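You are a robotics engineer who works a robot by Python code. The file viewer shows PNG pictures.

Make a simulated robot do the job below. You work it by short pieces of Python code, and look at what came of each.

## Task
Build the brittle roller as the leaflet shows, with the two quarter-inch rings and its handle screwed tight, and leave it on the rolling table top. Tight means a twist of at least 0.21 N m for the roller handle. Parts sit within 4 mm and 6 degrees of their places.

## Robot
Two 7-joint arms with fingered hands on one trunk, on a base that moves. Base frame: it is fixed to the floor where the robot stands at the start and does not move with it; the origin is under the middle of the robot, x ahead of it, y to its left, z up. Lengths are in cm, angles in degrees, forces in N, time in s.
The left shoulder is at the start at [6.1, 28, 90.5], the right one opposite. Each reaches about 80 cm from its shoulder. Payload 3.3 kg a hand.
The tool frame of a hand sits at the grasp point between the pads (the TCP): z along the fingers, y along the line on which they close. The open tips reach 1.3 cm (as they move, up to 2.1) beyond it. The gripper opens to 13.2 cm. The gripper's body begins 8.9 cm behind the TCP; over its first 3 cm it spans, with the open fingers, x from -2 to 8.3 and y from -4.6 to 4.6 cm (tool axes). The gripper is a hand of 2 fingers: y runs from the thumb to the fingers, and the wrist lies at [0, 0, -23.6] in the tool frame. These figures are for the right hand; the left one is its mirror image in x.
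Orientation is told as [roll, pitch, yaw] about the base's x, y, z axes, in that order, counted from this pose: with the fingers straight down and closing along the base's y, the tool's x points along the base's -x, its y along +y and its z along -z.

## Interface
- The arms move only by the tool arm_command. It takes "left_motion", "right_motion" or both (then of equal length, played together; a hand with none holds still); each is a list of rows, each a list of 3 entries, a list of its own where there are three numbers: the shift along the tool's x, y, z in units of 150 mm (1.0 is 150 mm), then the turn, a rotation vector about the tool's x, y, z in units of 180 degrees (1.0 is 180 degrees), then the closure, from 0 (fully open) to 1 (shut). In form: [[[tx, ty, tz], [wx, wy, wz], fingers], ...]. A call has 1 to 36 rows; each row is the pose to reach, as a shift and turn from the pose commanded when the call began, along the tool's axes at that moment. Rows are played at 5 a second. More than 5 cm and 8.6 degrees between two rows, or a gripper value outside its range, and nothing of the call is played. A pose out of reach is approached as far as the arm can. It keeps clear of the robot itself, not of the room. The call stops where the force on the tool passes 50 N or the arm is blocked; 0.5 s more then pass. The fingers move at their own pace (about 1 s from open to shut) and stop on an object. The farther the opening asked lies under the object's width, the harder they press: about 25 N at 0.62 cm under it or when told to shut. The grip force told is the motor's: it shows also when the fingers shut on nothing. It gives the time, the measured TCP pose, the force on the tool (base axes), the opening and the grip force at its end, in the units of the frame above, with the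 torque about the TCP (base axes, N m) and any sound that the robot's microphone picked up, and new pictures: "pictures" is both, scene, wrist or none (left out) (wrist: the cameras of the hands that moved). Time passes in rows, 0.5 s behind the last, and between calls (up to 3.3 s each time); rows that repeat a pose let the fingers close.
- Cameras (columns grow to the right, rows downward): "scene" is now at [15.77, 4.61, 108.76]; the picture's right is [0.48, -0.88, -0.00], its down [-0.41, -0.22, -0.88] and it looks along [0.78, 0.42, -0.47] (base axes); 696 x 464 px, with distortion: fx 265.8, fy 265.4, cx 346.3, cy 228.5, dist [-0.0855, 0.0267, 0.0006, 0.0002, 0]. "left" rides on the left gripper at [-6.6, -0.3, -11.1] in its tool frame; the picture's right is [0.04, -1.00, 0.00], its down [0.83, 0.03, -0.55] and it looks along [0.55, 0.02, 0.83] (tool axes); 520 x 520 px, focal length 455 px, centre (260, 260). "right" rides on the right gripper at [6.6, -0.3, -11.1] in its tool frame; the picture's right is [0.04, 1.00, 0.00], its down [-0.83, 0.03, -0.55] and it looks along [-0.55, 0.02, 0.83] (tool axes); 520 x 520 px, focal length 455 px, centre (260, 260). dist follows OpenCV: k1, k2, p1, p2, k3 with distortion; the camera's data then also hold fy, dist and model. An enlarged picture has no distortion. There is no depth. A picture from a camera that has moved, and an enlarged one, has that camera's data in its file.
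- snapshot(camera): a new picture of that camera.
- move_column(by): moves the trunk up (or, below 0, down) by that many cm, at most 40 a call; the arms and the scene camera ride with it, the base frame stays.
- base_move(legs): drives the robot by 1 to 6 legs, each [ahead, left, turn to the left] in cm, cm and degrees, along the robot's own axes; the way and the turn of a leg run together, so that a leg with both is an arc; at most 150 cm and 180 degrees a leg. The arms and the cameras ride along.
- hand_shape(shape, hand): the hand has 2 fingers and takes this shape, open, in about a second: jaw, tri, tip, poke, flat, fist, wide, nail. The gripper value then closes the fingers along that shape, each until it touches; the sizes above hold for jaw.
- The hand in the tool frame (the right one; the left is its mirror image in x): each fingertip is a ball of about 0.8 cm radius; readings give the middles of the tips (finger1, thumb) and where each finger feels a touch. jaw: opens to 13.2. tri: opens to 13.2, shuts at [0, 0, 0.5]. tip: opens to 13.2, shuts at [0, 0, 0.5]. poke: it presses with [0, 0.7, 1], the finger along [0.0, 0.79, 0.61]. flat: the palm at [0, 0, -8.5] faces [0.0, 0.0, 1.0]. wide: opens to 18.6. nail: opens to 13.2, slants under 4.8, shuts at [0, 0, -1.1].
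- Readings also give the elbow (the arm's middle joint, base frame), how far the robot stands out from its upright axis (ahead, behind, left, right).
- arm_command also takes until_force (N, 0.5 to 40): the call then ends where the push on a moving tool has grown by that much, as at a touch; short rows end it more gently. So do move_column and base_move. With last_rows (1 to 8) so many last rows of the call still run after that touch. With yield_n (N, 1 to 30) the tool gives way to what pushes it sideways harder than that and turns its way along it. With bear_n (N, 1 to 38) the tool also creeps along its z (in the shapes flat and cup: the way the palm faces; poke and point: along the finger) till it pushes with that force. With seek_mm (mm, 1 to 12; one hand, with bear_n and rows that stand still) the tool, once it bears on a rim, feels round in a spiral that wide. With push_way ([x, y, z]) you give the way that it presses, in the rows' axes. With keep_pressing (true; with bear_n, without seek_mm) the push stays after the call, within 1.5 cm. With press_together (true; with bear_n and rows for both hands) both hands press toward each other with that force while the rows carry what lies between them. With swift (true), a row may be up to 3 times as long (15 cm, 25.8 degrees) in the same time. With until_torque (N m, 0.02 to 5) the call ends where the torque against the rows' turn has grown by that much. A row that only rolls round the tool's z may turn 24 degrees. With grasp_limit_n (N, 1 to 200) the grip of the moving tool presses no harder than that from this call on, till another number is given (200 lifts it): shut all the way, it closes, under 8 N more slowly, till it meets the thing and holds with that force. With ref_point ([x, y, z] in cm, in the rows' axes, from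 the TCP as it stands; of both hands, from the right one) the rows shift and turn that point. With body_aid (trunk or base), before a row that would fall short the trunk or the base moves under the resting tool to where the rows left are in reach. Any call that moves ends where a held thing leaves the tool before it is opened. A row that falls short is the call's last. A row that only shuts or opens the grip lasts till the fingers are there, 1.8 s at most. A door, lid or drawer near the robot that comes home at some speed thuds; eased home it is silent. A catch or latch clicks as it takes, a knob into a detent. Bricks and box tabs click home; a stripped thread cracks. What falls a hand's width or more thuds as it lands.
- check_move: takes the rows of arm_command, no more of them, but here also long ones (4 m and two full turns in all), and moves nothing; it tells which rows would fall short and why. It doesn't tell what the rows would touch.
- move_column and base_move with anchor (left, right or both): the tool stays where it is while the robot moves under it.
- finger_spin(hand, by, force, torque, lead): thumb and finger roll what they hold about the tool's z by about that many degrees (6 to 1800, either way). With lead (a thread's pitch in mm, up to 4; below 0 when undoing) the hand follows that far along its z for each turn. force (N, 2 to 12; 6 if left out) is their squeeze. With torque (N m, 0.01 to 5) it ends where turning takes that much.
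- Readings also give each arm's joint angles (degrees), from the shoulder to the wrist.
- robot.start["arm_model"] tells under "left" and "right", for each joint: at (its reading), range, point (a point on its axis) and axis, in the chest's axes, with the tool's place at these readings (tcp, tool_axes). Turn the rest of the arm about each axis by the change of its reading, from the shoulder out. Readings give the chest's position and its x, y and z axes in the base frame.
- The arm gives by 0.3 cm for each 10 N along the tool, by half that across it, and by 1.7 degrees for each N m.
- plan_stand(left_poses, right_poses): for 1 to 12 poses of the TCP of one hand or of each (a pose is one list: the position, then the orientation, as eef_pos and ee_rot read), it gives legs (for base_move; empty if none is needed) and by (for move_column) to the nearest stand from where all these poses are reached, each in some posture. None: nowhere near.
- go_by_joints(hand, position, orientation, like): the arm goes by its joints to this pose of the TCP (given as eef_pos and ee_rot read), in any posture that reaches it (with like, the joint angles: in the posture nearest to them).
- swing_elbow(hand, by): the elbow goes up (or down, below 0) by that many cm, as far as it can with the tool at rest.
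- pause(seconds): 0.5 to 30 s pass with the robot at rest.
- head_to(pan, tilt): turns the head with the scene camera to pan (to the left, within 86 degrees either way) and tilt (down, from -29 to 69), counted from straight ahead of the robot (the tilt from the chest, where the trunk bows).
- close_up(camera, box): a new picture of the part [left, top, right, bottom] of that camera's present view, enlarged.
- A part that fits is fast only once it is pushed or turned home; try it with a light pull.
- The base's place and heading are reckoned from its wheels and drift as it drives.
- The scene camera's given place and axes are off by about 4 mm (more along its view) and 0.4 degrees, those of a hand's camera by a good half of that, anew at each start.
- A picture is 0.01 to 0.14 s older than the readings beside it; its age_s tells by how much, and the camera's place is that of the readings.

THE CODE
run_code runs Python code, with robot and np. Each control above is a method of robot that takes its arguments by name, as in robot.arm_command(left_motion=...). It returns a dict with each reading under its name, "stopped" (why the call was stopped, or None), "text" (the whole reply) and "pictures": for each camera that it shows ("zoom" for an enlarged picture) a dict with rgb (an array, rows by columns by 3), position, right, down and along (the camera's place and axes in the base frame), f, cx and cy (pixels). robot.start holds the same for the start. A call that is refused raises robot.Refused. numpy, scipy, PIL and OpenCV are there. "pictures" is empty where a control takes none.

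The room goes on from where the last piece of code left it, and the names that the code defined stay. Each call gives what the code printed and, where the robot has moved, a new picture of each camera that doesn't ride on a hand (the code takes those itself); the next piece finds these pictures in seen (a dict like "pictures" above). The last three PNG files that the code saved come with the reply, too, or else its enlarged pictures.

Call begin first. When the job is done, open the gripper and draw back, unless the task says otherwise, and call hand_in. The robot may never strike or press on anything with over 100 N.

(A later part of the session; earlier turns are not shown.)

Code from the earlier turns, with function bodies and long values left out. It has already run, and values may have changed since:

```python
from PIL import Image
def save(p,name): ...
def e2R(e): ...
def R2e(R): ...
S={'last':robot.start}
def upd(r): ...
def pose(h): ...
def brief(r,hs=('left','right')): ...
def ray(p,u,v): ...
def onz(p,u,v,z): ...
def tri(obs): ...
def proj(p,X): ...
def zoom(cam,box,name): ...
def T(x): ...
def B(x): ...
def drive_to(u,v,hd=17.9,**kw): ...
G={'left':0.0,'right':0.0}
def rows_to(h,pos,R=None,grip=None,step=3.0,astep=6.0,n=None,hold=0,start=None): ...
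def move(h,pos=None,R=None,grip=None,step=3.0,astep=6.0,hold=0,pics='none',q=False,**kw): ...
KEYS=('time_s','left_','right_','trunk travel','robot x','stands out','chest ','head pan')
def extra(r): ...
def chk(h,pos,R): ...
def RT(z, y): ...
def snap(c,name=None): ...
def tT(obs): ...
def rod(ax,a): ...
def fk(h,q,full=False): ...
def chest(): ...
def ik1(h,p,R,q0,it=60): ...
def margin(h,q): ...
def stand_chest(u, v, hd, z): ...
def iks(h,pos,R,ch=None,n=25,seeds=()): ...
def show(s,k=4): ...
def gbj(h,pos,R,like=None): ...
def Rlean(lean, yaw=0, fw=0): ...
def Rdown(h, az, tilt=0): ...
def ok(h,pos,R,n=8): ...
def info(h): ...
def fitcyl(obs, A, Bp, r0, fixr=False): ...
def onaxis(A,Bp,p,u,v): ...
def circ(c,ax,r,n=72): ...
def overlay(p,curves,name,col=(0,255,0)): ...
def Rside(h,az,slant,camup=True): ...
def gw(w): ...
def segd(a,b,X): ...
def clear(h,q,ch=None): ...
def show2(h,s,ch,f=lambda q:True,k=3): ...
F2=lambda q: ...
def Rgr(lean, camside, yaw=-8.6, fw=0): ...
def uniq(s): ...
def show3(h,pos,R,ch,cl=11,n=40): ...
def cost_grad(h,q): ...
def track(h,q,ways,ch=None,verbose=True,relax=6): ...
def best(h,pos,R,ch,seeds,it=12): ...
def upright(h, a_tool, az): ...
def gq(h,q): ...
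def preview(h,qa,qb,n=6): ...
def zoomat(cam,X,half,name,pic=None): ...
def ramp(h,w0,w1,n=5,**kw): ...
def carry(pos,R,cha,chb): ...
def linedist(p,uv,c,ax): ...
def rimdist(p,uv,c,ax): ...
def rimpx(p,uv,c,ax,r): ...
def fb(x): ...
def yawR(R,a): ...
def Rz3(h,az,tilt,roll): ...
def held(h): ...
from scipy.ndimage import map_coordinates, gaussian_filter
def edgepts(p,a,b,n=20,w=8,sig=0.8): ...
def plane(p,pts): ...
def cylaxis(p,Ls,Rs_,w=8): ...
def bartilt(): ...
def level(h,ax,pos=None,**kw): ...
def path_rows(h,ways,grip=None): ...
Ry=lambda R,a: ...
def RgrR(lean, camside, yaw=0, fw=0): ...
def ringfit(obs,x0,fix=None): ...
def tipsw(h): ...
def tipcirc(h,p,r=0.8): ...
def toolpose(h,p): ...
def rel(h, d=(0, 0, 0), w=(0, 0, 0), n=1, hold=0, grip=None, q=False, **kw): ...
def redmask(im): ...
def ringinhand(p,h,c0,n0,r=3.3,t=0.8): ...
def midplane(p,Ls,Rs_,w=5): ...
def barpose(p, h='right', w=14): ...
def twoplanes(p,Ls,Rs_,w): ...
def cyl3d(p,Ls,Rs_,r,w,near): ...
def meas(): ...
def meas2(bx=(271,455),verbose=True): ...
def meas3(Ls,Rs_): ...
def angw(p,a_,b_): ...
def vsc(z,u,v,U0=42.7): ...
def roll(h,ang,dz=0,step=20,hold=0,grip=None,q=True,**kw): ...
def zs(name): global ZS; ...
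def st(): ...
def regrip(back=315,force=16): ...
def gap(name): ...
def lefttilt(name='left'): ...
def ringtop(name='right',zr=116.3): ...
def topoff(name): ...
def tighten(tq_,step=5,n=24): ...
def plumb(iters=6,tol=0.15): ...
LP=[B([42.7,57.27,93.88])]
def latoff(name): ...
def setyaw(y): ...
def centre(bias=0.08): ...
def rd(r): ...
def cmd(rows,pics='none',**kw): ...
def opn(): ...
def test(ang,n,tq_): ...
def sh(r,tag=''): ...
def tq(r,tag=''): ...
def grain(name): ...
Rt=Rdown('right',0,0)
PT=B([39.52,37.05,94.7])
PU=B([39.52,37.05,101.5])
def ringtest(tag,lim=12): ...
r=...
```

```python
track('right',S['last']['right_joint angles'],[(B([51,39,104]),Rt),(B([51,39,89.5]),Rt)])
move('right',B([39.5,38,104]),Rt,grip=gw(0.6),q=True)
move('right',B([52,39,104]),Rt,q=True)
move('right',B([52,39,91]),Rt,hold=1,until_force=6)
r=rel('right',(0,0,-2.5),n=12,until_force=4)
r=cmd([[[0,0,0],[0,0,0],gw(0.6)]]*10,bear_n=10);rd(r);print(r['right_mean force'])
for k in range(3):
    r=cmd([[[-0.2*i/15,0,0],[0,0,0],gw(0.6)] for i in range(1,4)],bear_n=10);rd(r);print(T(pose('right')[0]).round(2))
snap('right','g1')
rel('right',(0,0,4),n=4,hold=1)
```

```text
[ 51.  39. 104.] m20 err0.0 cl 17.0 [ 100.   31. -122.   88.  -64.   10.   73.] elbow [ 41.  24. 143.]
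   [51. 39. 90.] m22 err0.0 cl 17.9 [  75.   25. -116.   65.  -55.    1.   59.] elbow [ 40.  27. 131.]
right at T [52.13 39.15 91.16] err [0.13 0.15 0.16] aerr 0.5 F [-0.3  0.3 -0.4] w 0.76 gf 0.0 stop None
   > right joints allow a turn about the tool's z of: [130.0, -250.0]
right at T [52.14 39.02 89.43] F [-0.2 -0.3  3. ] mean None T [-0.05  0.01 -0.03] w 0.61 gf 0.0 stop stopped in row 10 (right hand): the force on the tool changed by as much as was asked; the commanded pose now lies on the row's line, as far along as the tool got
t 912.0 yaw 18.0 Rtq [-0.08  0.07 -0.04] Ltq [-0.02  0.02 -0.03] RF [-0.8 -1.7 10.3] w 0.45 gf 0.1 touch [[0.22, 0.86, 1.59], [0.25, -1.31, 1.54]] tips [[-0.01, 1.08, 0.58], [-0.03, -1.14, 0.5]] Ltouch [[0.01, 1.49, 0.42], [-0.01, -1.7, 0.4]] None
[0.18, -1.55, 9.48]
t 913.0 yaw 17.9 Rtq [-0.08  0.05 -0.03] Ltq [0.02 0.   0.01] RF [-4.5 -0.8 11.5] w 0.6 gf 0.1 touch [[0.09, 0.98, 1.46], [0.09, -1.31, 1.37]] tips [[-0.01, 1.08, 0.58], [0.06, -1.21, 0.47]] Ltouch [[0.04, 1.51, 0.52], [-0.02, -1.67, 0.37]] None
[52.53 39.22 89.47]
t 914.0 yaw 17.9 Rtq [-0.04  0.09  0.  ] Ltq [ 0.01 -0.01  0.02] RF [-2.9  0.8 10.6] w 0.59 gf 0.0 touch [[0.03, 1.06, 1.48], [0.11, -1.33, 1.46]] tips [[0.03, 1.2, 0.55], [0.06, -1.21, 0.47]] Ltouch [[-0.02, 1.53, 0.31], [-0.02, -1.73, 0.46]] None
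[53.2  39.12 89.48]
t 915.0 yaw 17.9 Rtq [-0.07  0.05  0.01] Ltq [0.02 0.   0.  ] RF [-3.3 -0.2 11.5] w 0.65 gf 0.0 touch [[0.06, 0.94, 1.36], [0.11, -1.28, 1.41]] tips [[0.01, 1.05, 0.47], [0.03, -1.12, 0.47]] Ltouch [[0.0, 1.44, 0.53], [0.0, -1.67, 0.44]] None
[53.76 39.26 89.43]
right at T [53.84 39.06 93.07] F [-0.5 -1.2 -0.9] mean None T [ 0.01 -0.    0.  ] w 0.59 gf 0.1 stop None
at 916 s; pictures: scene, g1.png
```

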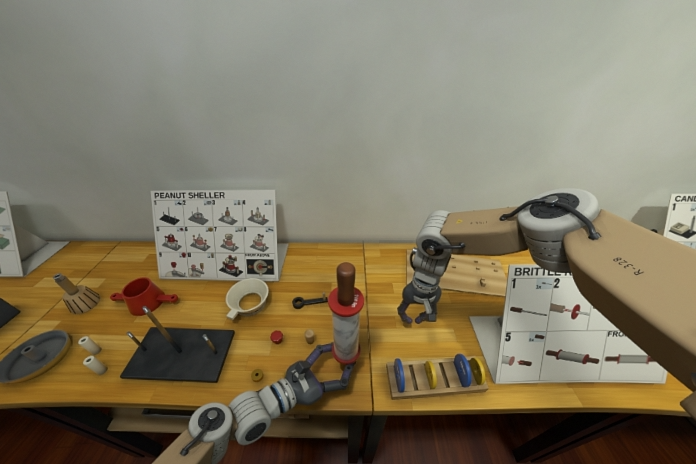

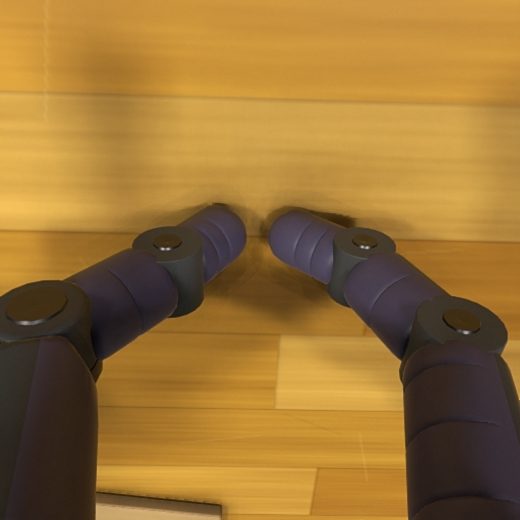

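```python
move('right',B([53,39,102]),Rt,q=True)
ringtest('jaw',16)
snap('right','r0');
```

```text
jaw t 925.1 w 0.02 gf 16.4 tips [[0.0, 1.27, 0.57], [-0.04, -0.8, 0.58]] touch None None
   F [0.6, 0.6, 1.3] jaw
at 928 s; pictures: scene, r0.png
```

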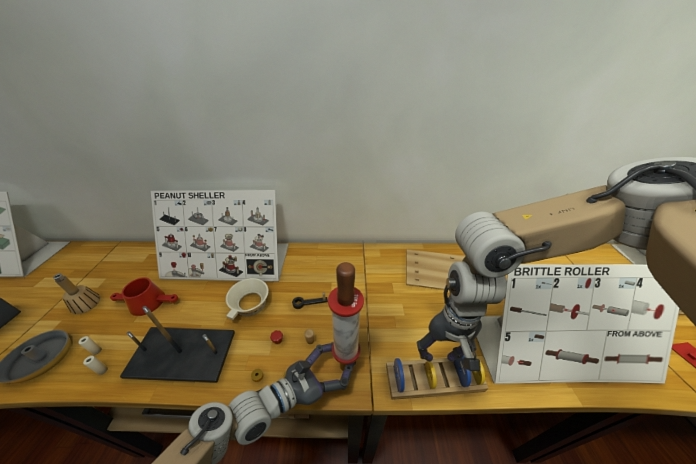

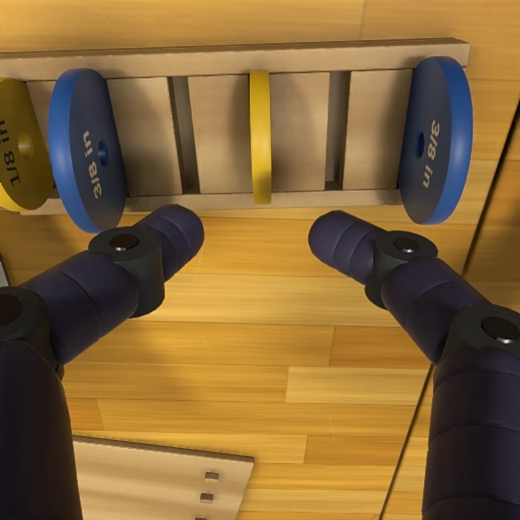

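```python
R108=Rdown('right',90,0);print(R2e(R108))
move('right',B([39.5,38,118]),Rt,grip=gw(8.0),q=True)
move('right',B([41,44,130]),R108,q=True)
move('right',B([43.15,57.05,129]),R108,hold=2)
c,pt=ringtop();st()
```

```text
[  0.    0.  107.9]
right at T [ 43.12  56.99 129.07] err [-0.03 -0.06  0.07] aerr 0.3 F [ 0.1 -0.3  1.2] w 7.91 gf 0.0 stop None
   > right joints allow a turn about the tool's z of: [170.0, -200.0]
ring2 [ 43.38  57.16 116.3 ] r 3.27 n 83 rel right [0.09 0.19] rel left [ 0.25 -0.36]
R [ 43.12  56.99 129.07] yaw [-0.3, 0.0, 107.9] j7 5.0 F [ 0.1 -0.3  1.2] Tq [-0.01  0.03  0.  ] | L F [ 0.4 -0.7 -0.9] Tq [-0.01  0.01  0.01] w 7.91 None
   > right joints allow a turn about the tool's z of: [170.0, -200.0]
at 935 s; pictures: scene, right.png
```

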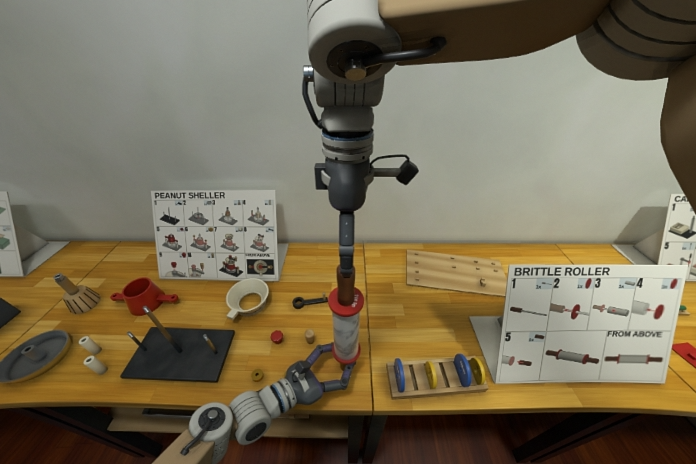

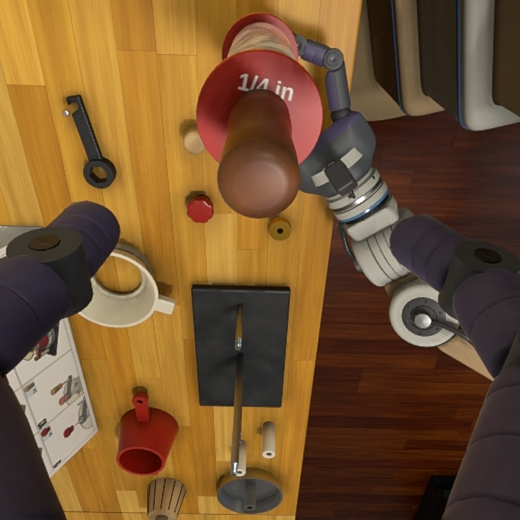

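```python
roll('right',-90,hold=2)
c,pt=ringtop();d=T(c-pt)
rel('right',(d[0]*0.7,d[1]*0.7,-9.5),n=8,hold=1,until_force=4)
zoomat('scene',B([43.2,57,124]),9,'z1')
r=rel('right',(0,0,-4),n=20,until_force=4);rd(r)
zoomat('scene',B([43.2,57,124]),9,'z2');snap('right','g1');
```

```text
ring2 [ 43.2   57.33 116.3 ] r 3.26 n 91 rel right [0.05 0.43] rel left [ 0.07 -0.21]
right at T [ 43.18  57.28 119.6 ] F [-0.7  0.1 -0.3] mean None T [ 0.01 -0.01 -0.01] w 7.91 gf 0.1 stop None
right at T [ 43.26  57.34 115.62] F [-0.6  0.2  3.2] mean None T [-0.    0.03 -0.02] w 7.91 gf 0.0 stop None
t 945.8 yaw -162.4 Rtq [-0.    0.03 -0.02] Ltq [-0.01  0.03  0.  ] RF [-0.6  0.2  3.2] w 7.91 gf 0.0 touch None tips [[0.03, 4.79, 0.48], [0.06, -4.8, 0.48]] Ltouch [[0.0, 1.53, 0.41], [0.09, -1.66, 0.39]] None
at 946 s; pictures: scene, z1.png, z2.png, g1.png
```

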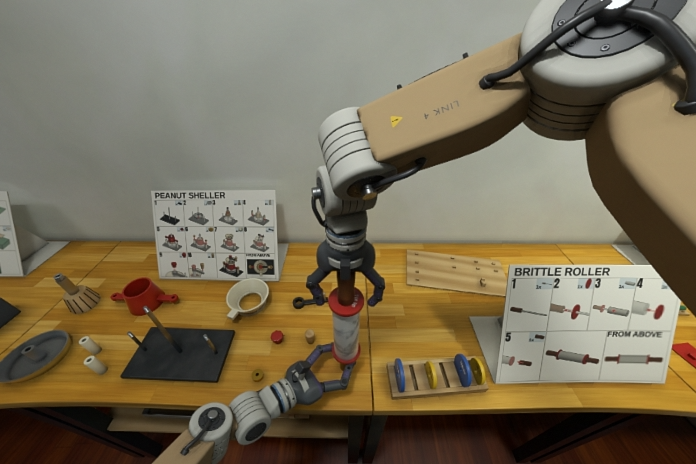

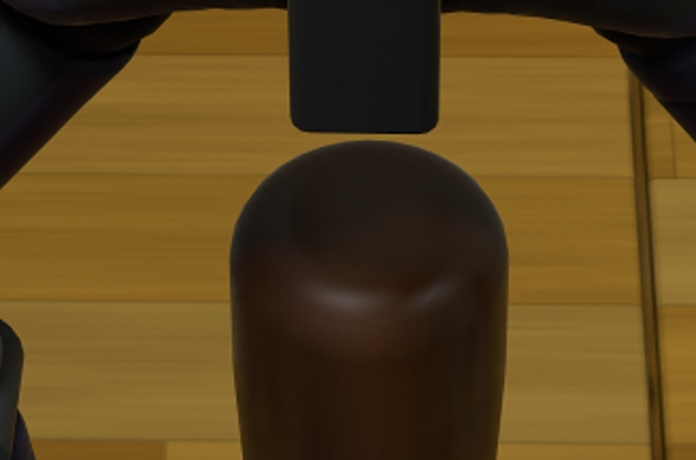

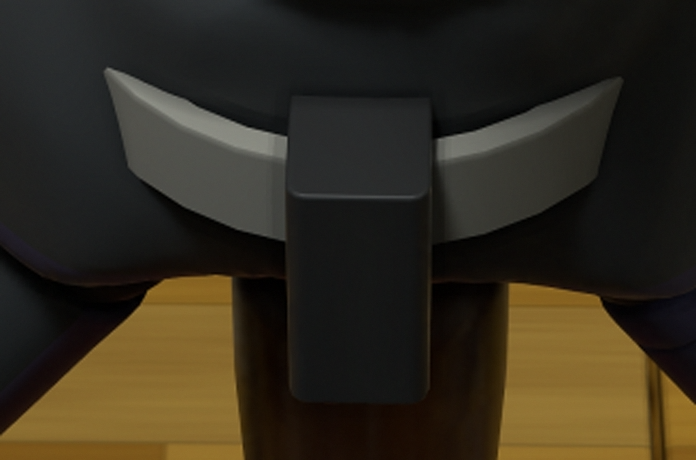

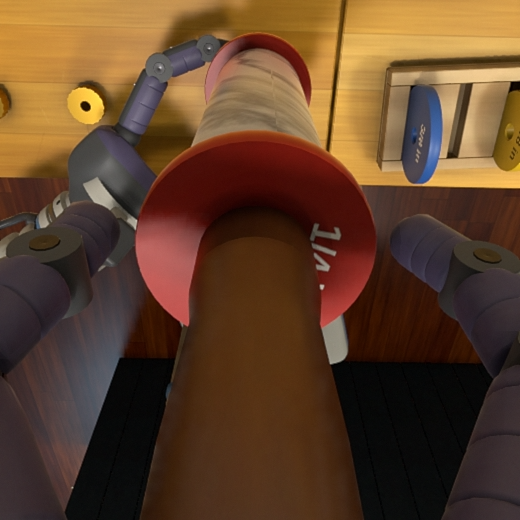

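```python
g8=gw(8.0)
def show(r,tag=''):
    print(tag,'t',r['time_s'],'P',T(pose('right')[0]).round(2),'yaw',r['right_ee_rot'][2],'Rtq',T(r['right_ft_torque']).round(2),'Ltq',T(r['left_ft_torque']).round(2),'RF',T(r['right_contact_force']).round(1),'LF',T(r['left_contact_force']).round(1),r['stopped'])
    for l in r['text'].split('\n'):
        if not l.startswith(KEYS) and 'joints allow' not in l and not l.startswith('stopped'): print('   >',l)
r=cmd([[[0,0,0],[0,0,0],g8]]*8,bear_n=20);show(r)
r=cmd([[[0,0,0],[0,0,0],g8]]*8,bear_n=30);show(r)
snap('right','g1')
for i in range(3):
    r=cmd([[[0,0,0],[0,0,k*1.5/180],g8] for k in (1,2)],bear_n=30);show(r)
snap('right','g2');
```

```text
t 947.5 P [ 43.22  57.28 115.66] yaw -162.4 Rtq [ 0.03 -0.05  0.02] Ltq [-0.    0.02 -0.01] RF [-1.5 -0.6 19.2] LF [ 1.3  0.4 -2.4] None
 t 949.3 P [ 43.33  57.46 115.38] yaw -162.4 Rtq [ 0.03 -0.02  0.  ] Ltq [ 0.01 -0.03  0.02] RF [-0.8 -0.6 28.1] LF [ 1.5 -0.2 -3.3] None
 t 950.1 P [ 43.27  57.44 115.38] yaw -164.9 Rtq [0.02 0.04 0.2 ] Ltq [-0.01  0.   -0.13] RF [-0.3  0.1 29.6] LF [ 0.8 -0.1 -3.9] None
 t 950.7 P [ 43.22  57.45 115.5 ] yaw -167.7 Rtq [0.05 0.02 0.18] Ltq [ 0.01 -0.01 -0.12] RF [-0.6 -1.3 27. ] LF [-0.5  0.5 -3.2] None
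 t 951.5 P [ 43.24  57.45 115.5 ] yaw -170.7 Rtq [-0.04 -0.01  0.2 ] Ltq [ 0.02  0.   -0.18] RF [-0.1 -1.6 27.7] LF [ 0.3  0.3 -4.9] None
at 952 s; pictures: scene, g1.png, g2.png
```

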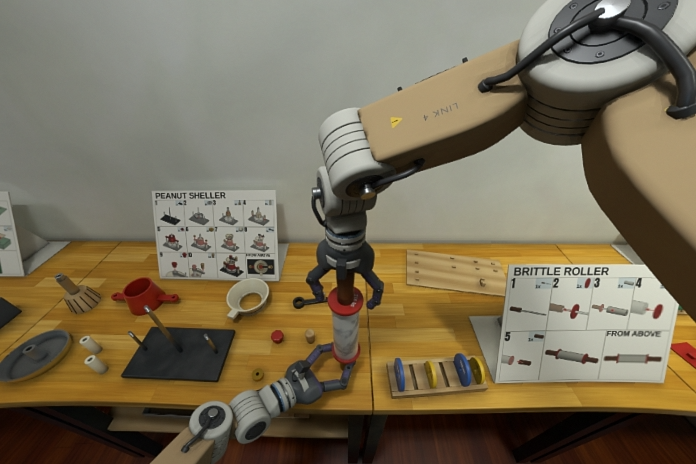

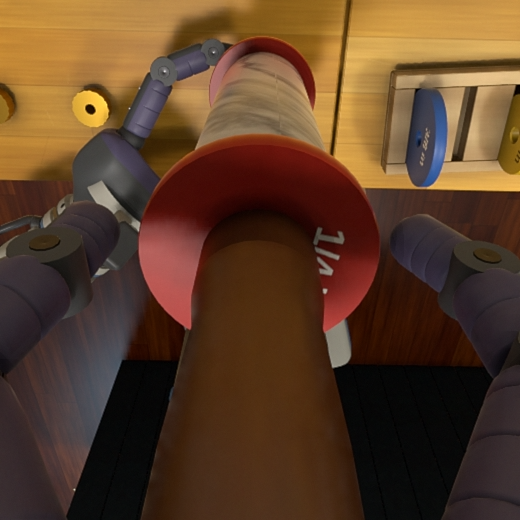

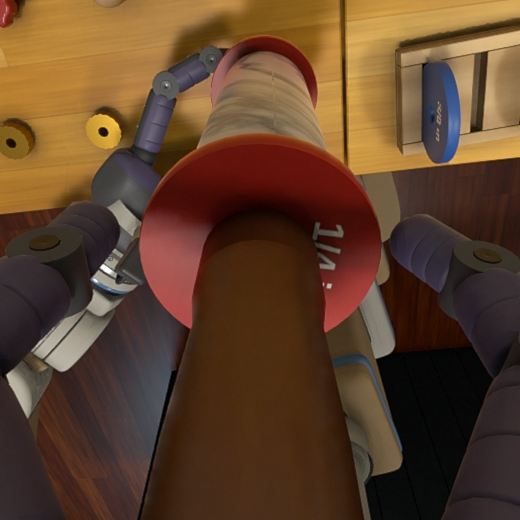

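```python
from scipy.ndimage import map_coordinates, gaussian_filter1d
def unwrap(cam,box,axis_xy,rad,z0,z1,nz=120,span=65,navg=3):
    ims=[];
    for _ in range(navg):
        p=robot.close_up(camera=cam,box=box)['pictures']['zoom'];ims.append(p['rgb'].astype(float))
    im=np.mean(ims,0);c=np.array([*axis_xy,0.]);o=np.array(p['position']);a0=np.arctan2(o[1]-c[1],o[0]-c[0])
    A=np.radians(np.arange(-span,span+0.01,0.5))+a0;zz=np.linspace(z1,z0,nz)
    X=np.stack([c[0]+rad*np.cos(A)[None]+0*zz[:,None],c[1]+rad*np.sin(A)[None]+0*zz[:,None],zz[:,None]+0*A[None]],-1)-o
    d=X@np.array(p['along']);u=p['cx']+p['f']*(X@np.array(p['right']))/d;v=p['cy']+p['f']*(X@np.array(p['down']))/d
    g=map_coordinates(im[...,0]+im[...,1],[v,u],order=1,mode='nearest')
    return g,np.degrees(a0)
def hp(g,s=14):
    return gaussian_filter(g,(2,1))/(gaussian_filter(g,(s,s))+1)-1
def vis(g): return np.clip(hp(g)*2500+128,0,255).astype(np.uint8)
def shots():
    p=snap('right','tmp');pt,Rt_=toolpose('right',p)
    ax=(pt+Rt_[:,0]*(-0.25))[:2]
    top=unwrap('right',[130,250,390,510],ax,1.52,117.3,122.3)
    bot=unwrap('left',[180,230,350,400],B([43.1,57.15,0])[:2],1.55,89.0,92.6)
    return top,bot
A0=shots()
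r=cmd([[[0,0,0],[0,0,k*2/180],g8] for k in (1,2,3,4,5)],bear_n=30,until_torque=0.15);show(r)
A1=shots()
Image.fromarray(np.vstack([np.hstack([vis(A0[0][0]),vis(A0[1][0])]),np.hstack([vis(A1[0][0]),vis(A1[1][0])])])).resize((1044,600)).save('gr.png')
print(A0[0][1],A1[0][1],A0[1][1],A1[1][1]);snap('right','g2');
```

```text
t 952.9 P [ 43.21  57.4  115.49] yaw 179.1 Rtq [0.03 0.04 0.24] Ltq [ 0.01 -0.01 -0.18] RF [ 0.8 -0.2 31. ] LF [ 0.   0.4 -5.2] None
10.465507540212494 0.8635240307764128 147.8113367866453 147.8720248270559
at 953 s; pictures: scene, tmp.png, gr.png, g2.png
```

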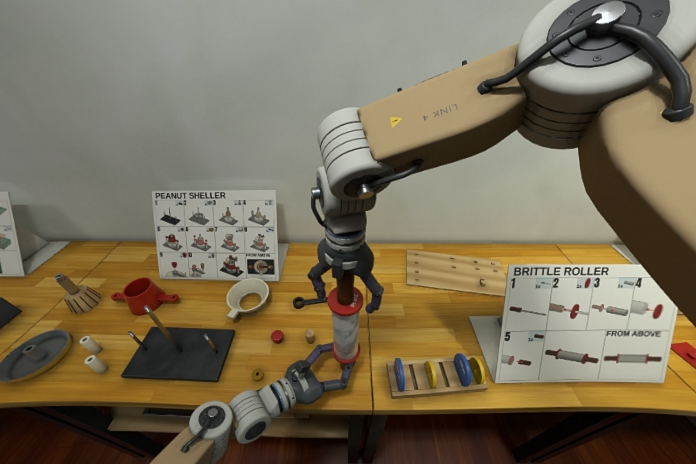

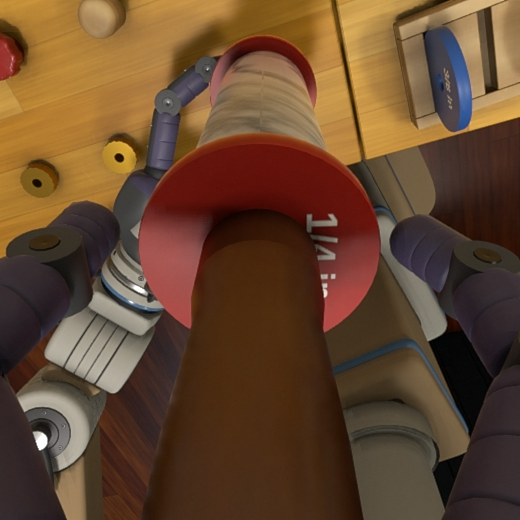

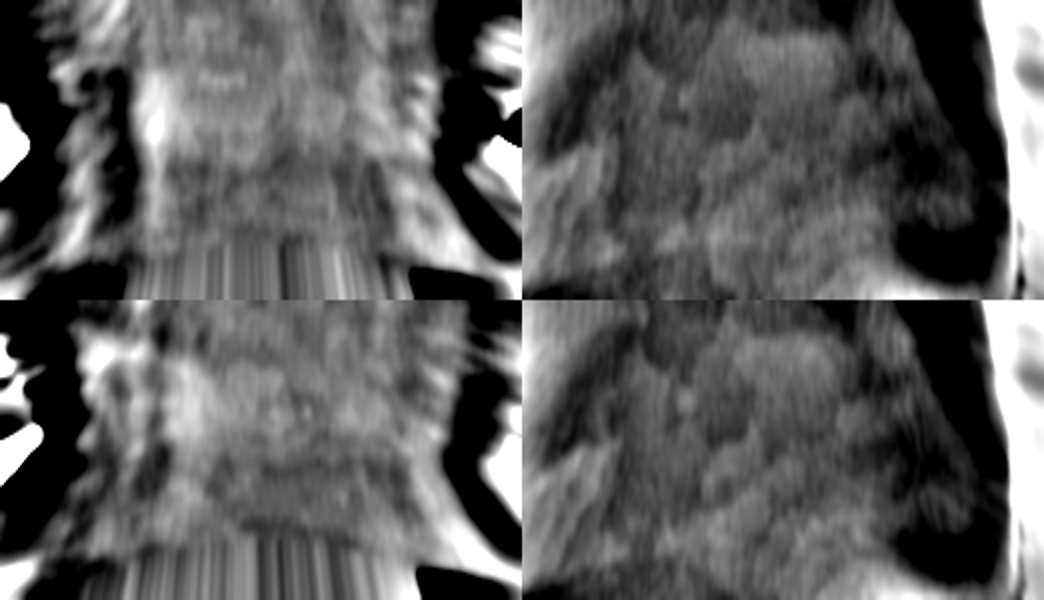

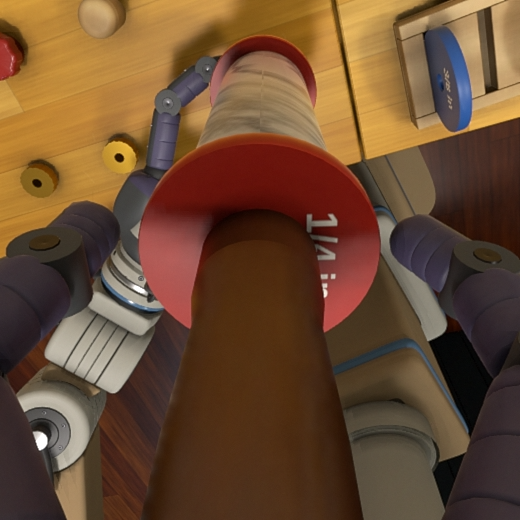

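```python
r=cmd([[[0,0,0],[0,0,0],g8]]*8,bear_n=38);show(r)
TQ=[]
for i in range(8):
    r=cmd([[[0,0,0],[0,0,k*2/180],g8] for k in (1,2)],bear_n=38);show(r);TQ.append((r['right_ft_torque'][2],r['left_ft_torque'][2],r['right_contact_force'][2]))
    if r['stopped'] or r['right_ft_torque'][2]>0.4: break
print(np.mean(TQ,0));snap('right','g2');snap('left','l1');
```

```text
t 955.0 P [ 43.23  57.48 115.49] yaw 178.8 Rtq [0.01 0.02 0.1 ] Ltq [ 0.01  0.01 -0.09] RF [-0.2  0.2 35.1] LF [-0.1  0.1 -5. ] None
 t 955.8 P [ 43.26  57.48 115.48] yaw 175.3 Rtq [ 0.03 -0.01  0.21] Ltq [-0.02 -0.   -0.18] RF [-0.4 -1.  38.5] LF [ 0.7  0.5 -4.3] None
 t 956.5 P [ 43.2   57.45 115.48] yaw 171.4 Rtq [ 0.04 -0.    0.22] Ltq [ 0.02  0.02 -0.21] RF [-0.7 -1.2 37.2] LF [ 1.5 -0.4 -5.8] None
 t 957.3 P [ 43.28  57.58 115.49] yaw 167.0 Rtq [-0.01  0.    0.2 ] Ltq [-0.01  0.08 -0.2 ] RF [ 0.8 -1.4 38.8] LF [ 1.   0.3 -5.5] None
 t 958.0 P [ 43.29  57.48 115.63] yaw 163.3 Rtq [0.05 0.04 0.25] Ltq [ 0.01  0.04 -0.25] RF [-0.2 -0.6 38.1] LF [-1.5  0.5 -4.5] None
 t 958.8 P [ 43.28  57.33 115.37] yaw 159.1 Rtq [-0.01 -0.01  0.24] Ltq [-0.01 -0.01 -0.24] RF [ 0.1 -0.3 38.6] LF [ 0.3  0.1 -5.7] None
 t 959.6 P [ 43.31  57.33 115.37] yaw 155.1 Rtq [0.01 0.03 0.25] Ltq [ 0.02 -0.02 -0.28] RF [ 0.3  0.1 38.6] LF [ 0.5  1.5 -5.8] None
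 t 960.4 P [ 43.26  57.38 115.37] yaw 151.3 Rtq [0.03 0.01 0.26] Ltq [ 0.05  0.06 -0.23] RF [-0.3 -0.  38.6] LF [-0.2  0.5 -5. ] None
 t 961.1 P [ 43.26  57.33 115.37] yaw 147.2 Rtq [ 0.03 -0.02  0.27] Ltq [ 0.02  0.03 -0.24] RF [-0.7  0.  38.4] LF [ 0.3  0.6 -5.7] None
[ 0.2375  -0.22875 38.35   ]
at 961 s; pictures: scene, g2.png, l1.png
```

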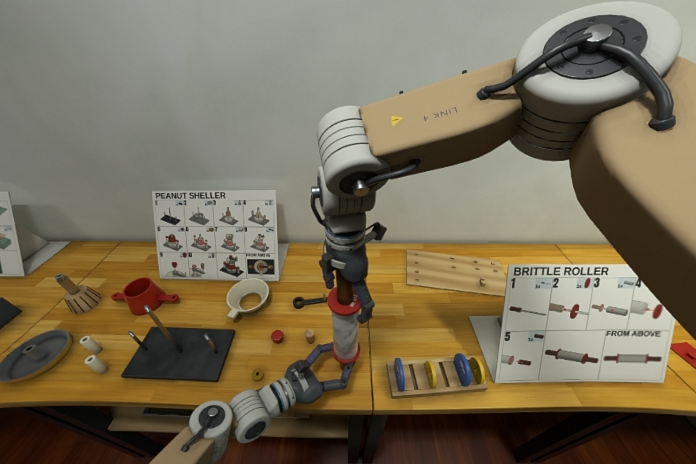

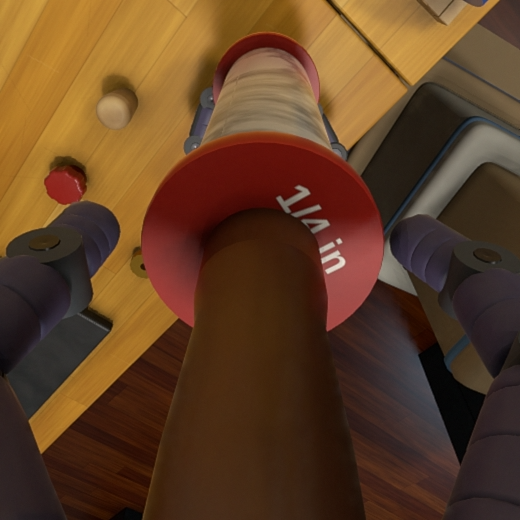

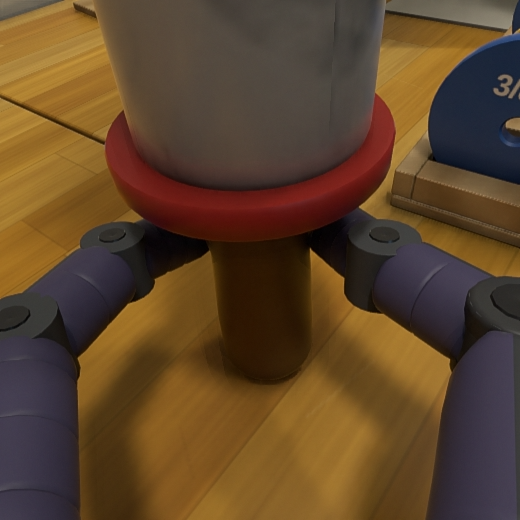

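```python
for i in range(12):
    r=cmd([[[0,0,0],[0,0,k*2/180],g8] for k in (1,2)],bear_n=38);show(r);TQ.append((r['right_ft_torque'][2],r['left_ft_torque'][2],r['right_contact_force'][2]))
    m=np.mean([(a-b)/2 for a,b,_ in TQ[-2:]])
    if r['stopped'] or m>0.32 or np.linalg.norm(r['right_contact_force'][:2])>4: break
print([round((a-b)/2,3) for a,b,_ in TQ]);snap('right','g2');snap('left','l1');
```

```text
t 961.8 P [ 43.26  57.36 115.37] yaw 143.2 Rtq [0.03 0.04 0.24] Ltq [ 0.02  0.03 -0.26] RF [-0.4 -1.  38.6] LF [-0.3  1.  -5.1] None
 t 962.7 P [ 43.25  57.32 115.37] yaw 139.3 Rtq [0.02 0.03 0.24] Ltq [ 0.01 -0.   -0.22] RF [ 0.4 -0.7 38.3] LF [ 0.1  0.8 -4.7] None
 t 963.5 P [ 43.2   57.43 115.58] yaw 135.1 Rtq [-0.04  0.05  0.24] Ltq [-0.02  0.01 -0.23] RF [-0.7 -0.5 39.1] LF [ 1.8  1.  -5.7] None
 t 964.3 P [ 43.39  57.54 115.47] yaw 131.3 Rtq [0.05 0.02 0.28] Ltq [ 0.03  0.01 -0.25] RF [ 0.1 -0.9 39.2] LF [ 0.7  1.6 -4.1] None
 t 965.2 P [ 43.37  57.52 115.47] yaw 127.1 Rtq [0.04 0.02 0.25] Ltq [-0.    0.03 -0.21] RF [-0.5 -0.7 38. ] LF [ 0.3  0.3 -5.4] None
 t 965.9 P [ 43.4   57.56 115.47] yaw 123.2 Rtq [0.07 0.04 0.27] Ltq [ 0.01  0.01 -0.24] RF [ 0.7 -0.5 38.7] LF [ 0.   0.7 -5.8] None
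 t 966.6 P [ 43.46  57.41 115.55] yaw 119.4 Rtq [0.   0.04 0.24] Ltq [ 0.01  0.03 -0.25] RF [-0.3 -0.5 36.1] LF [ 0.2  0.9 -4.1] None
 t 967.4 P [ 43.45  57.47 115.54] yaw 115.1 Rtq [0.   0.07 0.24] Ltq [-0.02  0.04 -0.23] RF [ 0.1 -1.9 39.1] LF [ 1.   0.1 -4.9] None
 t 968.2 P [ 43.44  57.38 115.55] yaw 111.1 Rtq [0.04 0.02 0.25] Ltq [ 0.02  0.02 -0.22] RF [ 0.4 -0.1 36.1] LF [ 1.6 -0.1 -4.4] None
 t 969.0 P [ 43.44  57.47 115.54] yaw 107.1 Rtq [-0.01  0.01  0.24] Ltq [-0.02  0.05 -0.21] RF [ 0.3 -0.5 39.5] LF [ 1.   1.1 -4.7] None
 t 969.8 P [ 43.43  57.46 115.54] yaw 103.1 Rtq [0.01 0.03 0.24] Ltq [ 0.01  0.06 -0.23] RF [-0.3 -1.3 37.4] LF [-0.2  1.4 -4.3] None
 t 970.5 P [ 43.45  57.47 115.54] yaw 99.3 Rtq [0.04 0.05 0.24] Ltq [-0.    0.03 -0.24] RF [ 0.9 -0.6 39.1] LF [ 0.8  1.2 -3.7] None
[0.195, 0.215, 0.2, 0.25, 0.24, 0.265, 0.245, 0.255, 0.25, 0.23, 0.235, 0.265, 0.23, 0.255, 0.245, 0.235, 0.235, 0.225, 0.235, 0.24]
at 971 s; pictures: scene, g2.png, l1.png
```

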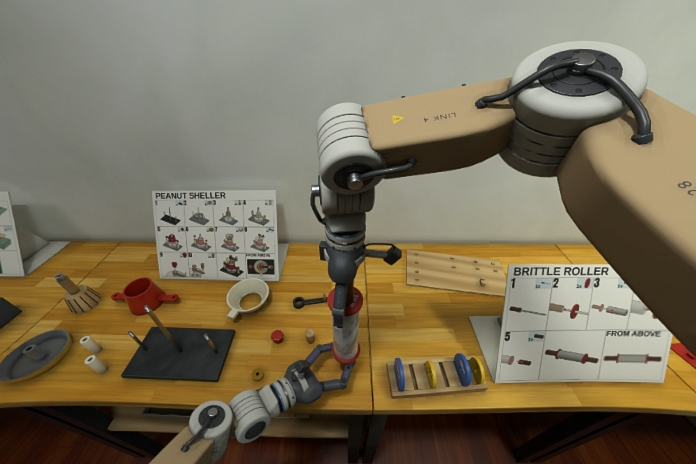

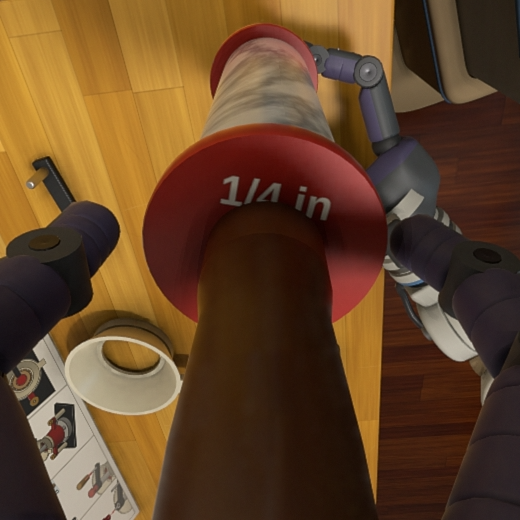

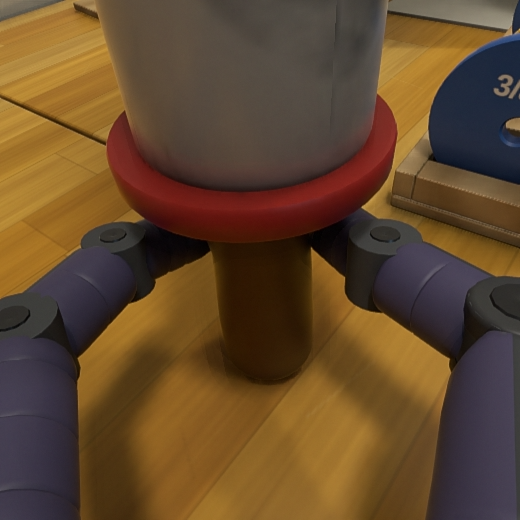

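```python
r=rel('right',(0,0,2.0),n=10,hold=2);show(r)
c,pt=ringtop()
def avgzoom(cam,box,n=4):
    ps=[robot.close_up(camera=cam,box=box)['pictures']['zoom'] for _ in range(n)]
    print('frame diff',np.abs(ps[0]['rgb'].astype(float)-ps[-1]['rgb']).mean())
    return np.mean([p['rgb'].astype(float) for p in ps],0),ps[0]
im,p=avgzoom('right',[150,270,370,490])
g=im[...,0]+im[...,1];e=gaussian_filter(g,(5,1.2))/(gaussian_filter(g,(5,12))+1)-1
Image.fromarray(np.hstack([np.clip(im*3,0,255).astype(np.uint8),np.repeat(np.clip(e*3000+128,0,255).astype(np.uint8)[...,None],3,2)])).save('gr.png')
```

```text
right at T [ 43.21  57.22 115.96] F [ 0.9 -0.6 -0.4] mean [-0.1  0.   0.4] T [ 0.03  0.01 -0.01] w 7.91 gf 0.0 stop None
 t 973.0 P [ 43.21  57.22 115.96] yaw 99.0 Rtq [ 0.03  0.01 -0.01] Ltq [ 0.03  0.01 -0.05] RF [ 0.9 -0.6 -0.4] LF [ 0.2  0.8 -1.5] None
ring2 [ 42.87  56.65 116.3 ] r 3.25 n 144 rel right [-0.44 -0.58] rel left [-0.14 -0.96]
frame diff 1.9070586785009862
at 973 s; pictures: scene, right.png, gr.png
```

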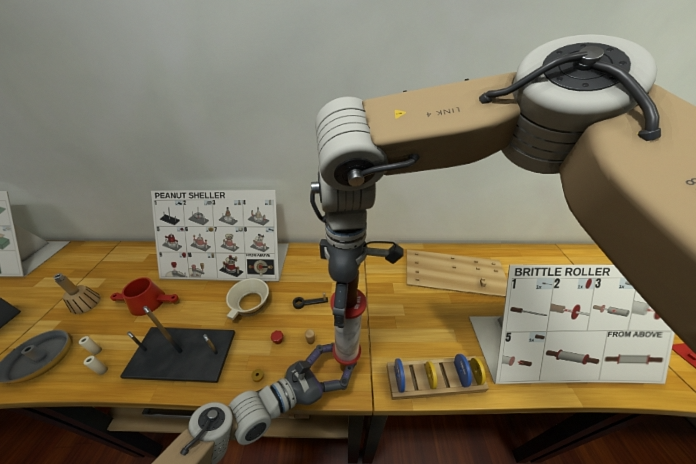

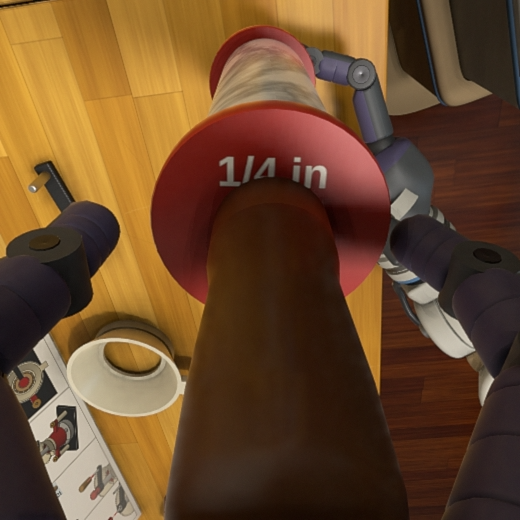

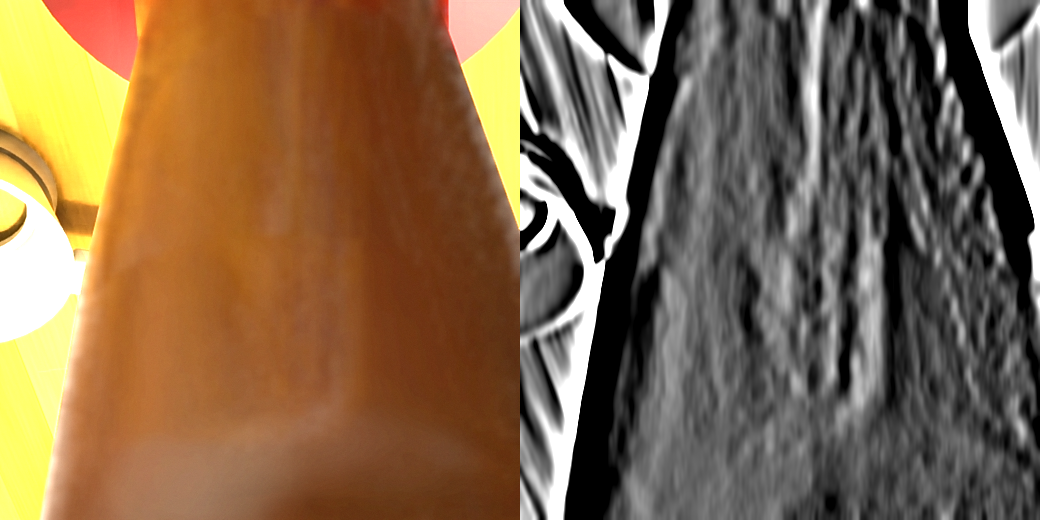

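```python
r=cmd([[[0,0,0],[0,0,0],gw(9.0)]]);
rel('right',(-0.1,-0.2,12.0),n=8,hold=2)
LP[0]=pose('left')[0]
plumb();st()
roll('right',-90,hold=2);ringtop();
```

```text
right at T [ 43.09  57.14 127.95] F [ 0.6 -0.3 -0.5] mean [-0.   0.   0.5] T [-0.01 -0.02  0.  ] w 8.81 gf 0.1 stop None
ring2 [ 43.02  57.06 116.3 ] r 3.26 n 91 rel right [-0.1  -0.09] rel left [ 0.02 -0.54]
ring2 [ 43.16  57.22 116.3 ] r 3.27 n 90 rel right [0.05 0.07] rel left [ 0.14 -0.42]
R [ 43.09  57.13 127.95] yaw [-0.1, -0.1, 99.0] j7 14.2 F [ 0.5  0.6 -0.3] Tq [ 0.   -0.02  0.  ] | L F [-0.  -0.4 -0.5] Tq [-0.08  0.02  0.02] w 8.81 None
   > left joints allow a turn about the tool's z of: [350.0, -60.0]
ring2 [ 43.17  57.26 116.3 ] r 3.28 n 118 rel right [0.11 0.33] rel left [ 0.16 -0.35]
at 980 s; pictures: scene, right.png
```

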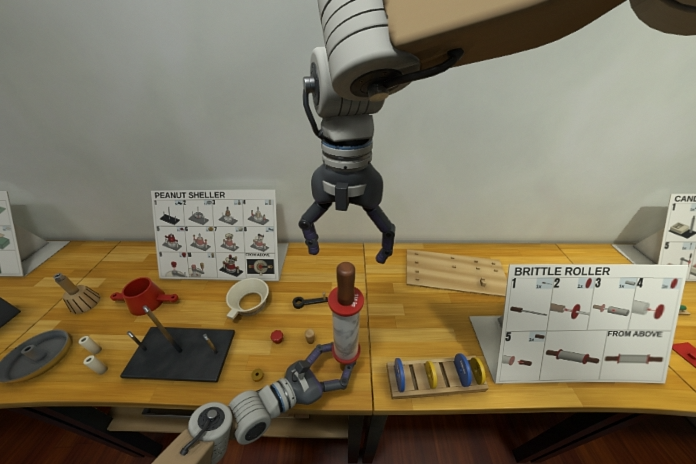

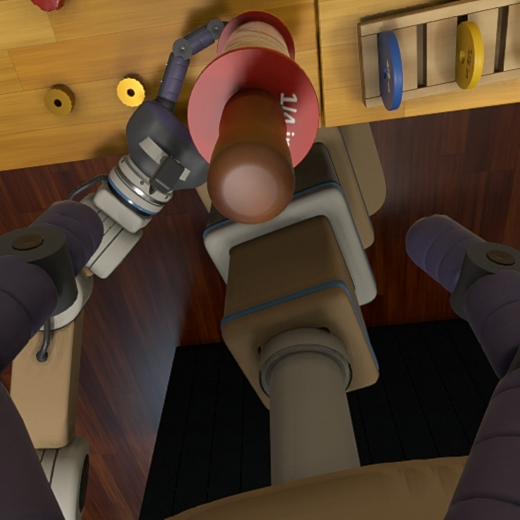

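```python
c,pt=ringtop();d=T(c-pt)
rel('right',(d[0]*0.8,d[1]*0.8,-10.5),n=8,hold=1,grip=gw(8.4),until_force=4);g8=gw(8.4)
r=rel('right',(0,0,-2.4),n=12,until_force=4)
r=cmd([[[0,0,0],[0,0,0],g8]]*10,bear_n=25);show(r)
r=cmd([[[0,0,0],[0,0,0],g8]]*12,bear_n=38);show(r)
snap('right','g1')
F=r['right_mean force'][2];dz=(44-max(F,r['right_contact_force'][2]))*0.035
r=cmd([[[0,0,dz*k/3/15],[0,0,0],g8] for k in (1,2,3,3,3)]);show(r)
r=cmd([[[0,0,0],[0,0,k*2/180],g8] for k in range(1,13)],until_torque=0.30);show(r)
snap('right','g2');
```

```text
ring2 [ 43.16  57.26 116.3 ] r 3.28 n 120 rel right [0.11 0.33] rel left [ 0.15 -0.35]
right at T [ 43.08  57.42 117.59] F [-0.5  0.4 -0.4] mean None T [0.01 0.01 0.02] w 8.32 gf 0.1 stop None
right at T [ 43.11  57.53 115.69] F [0.2 1.1 1.3] mean None T [-0.01 -0.02  0.01] w 8.31 gf 0.0 stop stopped in row 12 (right hand): the force on the tool changed by as much as was asked; the commanded pose now lies on the row's line, as far along as the tool got
 t 989.5 P [ 43.26  57.58 115.55] yaw -171.6 Rtq [ 0.07  0.03 -0.04] Ltq [0.02 0.03 0.04] RF [-0.9 -0.4 23.6] LF [ 0.2 -0.3 -2.8] None
 t 992.2 P [ 43.24  57.62 115.58] yaw -171.7 Rtq [ 0.04  0.07 -0.03] Ltq [-0.01 -0.02  0.01] RF [-1.4  0.5 38.4] LF [ 1.5  0.7 -4.8] None
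 t 993.3 P [ 43.25  57.57 115.48] yaw -171.7 Rtq [0.03 0.02 0.03] Ltq [-0.03  0.07  0.01] RF [-0.8 -0.3 43.9] LF [ 1.1  0.7 -4.8] None
 t 997.6 P [ 43.36  57.65 115.55] yaw 165.3 Rtq [-0.01  0.08  0.25] Ltq [-0.03  0.06 -0.18] RF [ 0.6 -0.2 42.7] LF [-0. -2. -6.] None
at 998 s; pictures: scene, right.png, g1.png, g2.png
```

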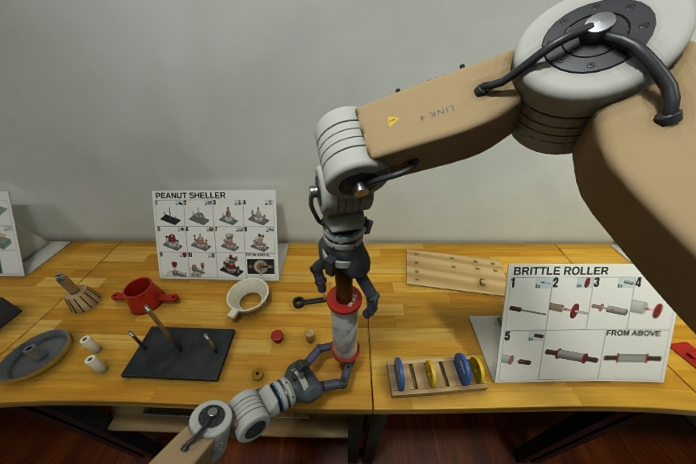

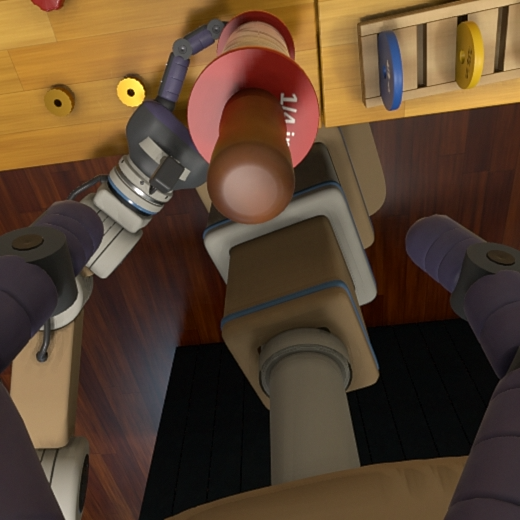

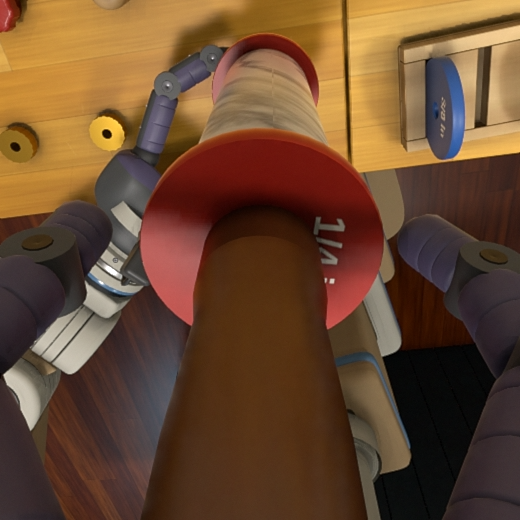

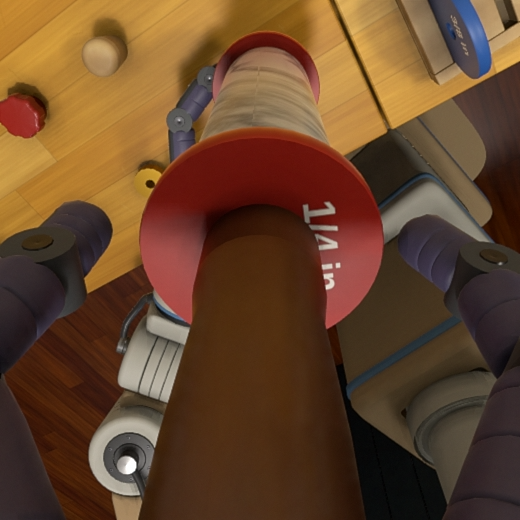

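```python
TQ2=[]
for i in range(8):
    r=cmd([[[0,0,0],[0,0,k*2/180],g8] for k in (1,2)]);show(r);TQ2.append((r['right_ft_torque'][2],r['left_ft_torque'][2],r['right_contact_force'][2]))
    if r['stopped'] or r['right_ft_torque'][2]>0.42 or np.linalg.norm(r['right_contact_force'][:2])>4: break
print(np.mean(TQ2,0));snap('right','g2');snap('left','l1');
```

```text
t 998.3 P [ 43.32  57.63 115.55] yaw 161.0 Rtq [-0.03 -0.    0.28] Ltq [-0.02  0.05 -0.2 ] RF [-0.4 -0.7 43.6] LF [ 0.3 -2.3 -5. ] None
 t 998.9 P [ 43.36  57.69 115.55] yaw 157.3 Rtq [0.03 0.04 0.29] Ltq [-0.    0.09 -0.22] RF [ 0.5 -0.3 44.2] LF [ 0.9 -2.1 -5.3] None
 t 999.8 P [ 43.37  57.64 115.55] yaw 153.2 Rtq [-0.01  0.01  0.23] Ltq [-0.02  0.07 -0.26] RF [-0.5  0.7 42.2] LF [ 0.8 -2.  -4.5] None
 t 1000.6 P [ 43.2   57.58 115.39] yaw 149.2 Rtq [-0.04  0.    0.27] Ltq [ 0.    0.07 -0.2 ] RF [-0.7 -0.2 40.1] LF [ 0.6 -1.6 -5.6] None
 t 1001.3 P [ 43.16  57.63 115.5 ] yaw 145.2 Rtq [-0.07 -0.08  0.28] Ltq [-0.03  0.05 -0.25] RF [-1.8  0.9 41.3] LF [ 0.1 -2.1 -5.5] None
 t 1001.9 P [ 43.12  57.66 115.49] yaw 141.6 Rtq [-0.02 -0.03  0.29] Ltq [-0.02  0.09 -0.25] RF [-1.  -0.2 44.6] LF [ 1.6 -1.5 -5.5] None
 t 1002.5 P [ 43.12  57.66 115.5 ] yaw 137.1 Rtq [-0.07 -0.01  0.28] Ltq [-0.03  0.07 -0.28] RF [-1.5 -0.7 42.7] LF [ 1.6 -2.3 -4.5] None
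 t 1003.2 P [ 43.22  57.76 115.53] yaw 133.5 Rtq [-0.01  0.    0.25] Ltq [-0.05  0.06 -0.26] RF [-1.1 -0.4 42.5] LF [ 1.9 -1.3 -4.1] None
[ 0.27125 -0.24    42.65   ]
at 1003 s; pictures: scene, g2.png, l1.png
```

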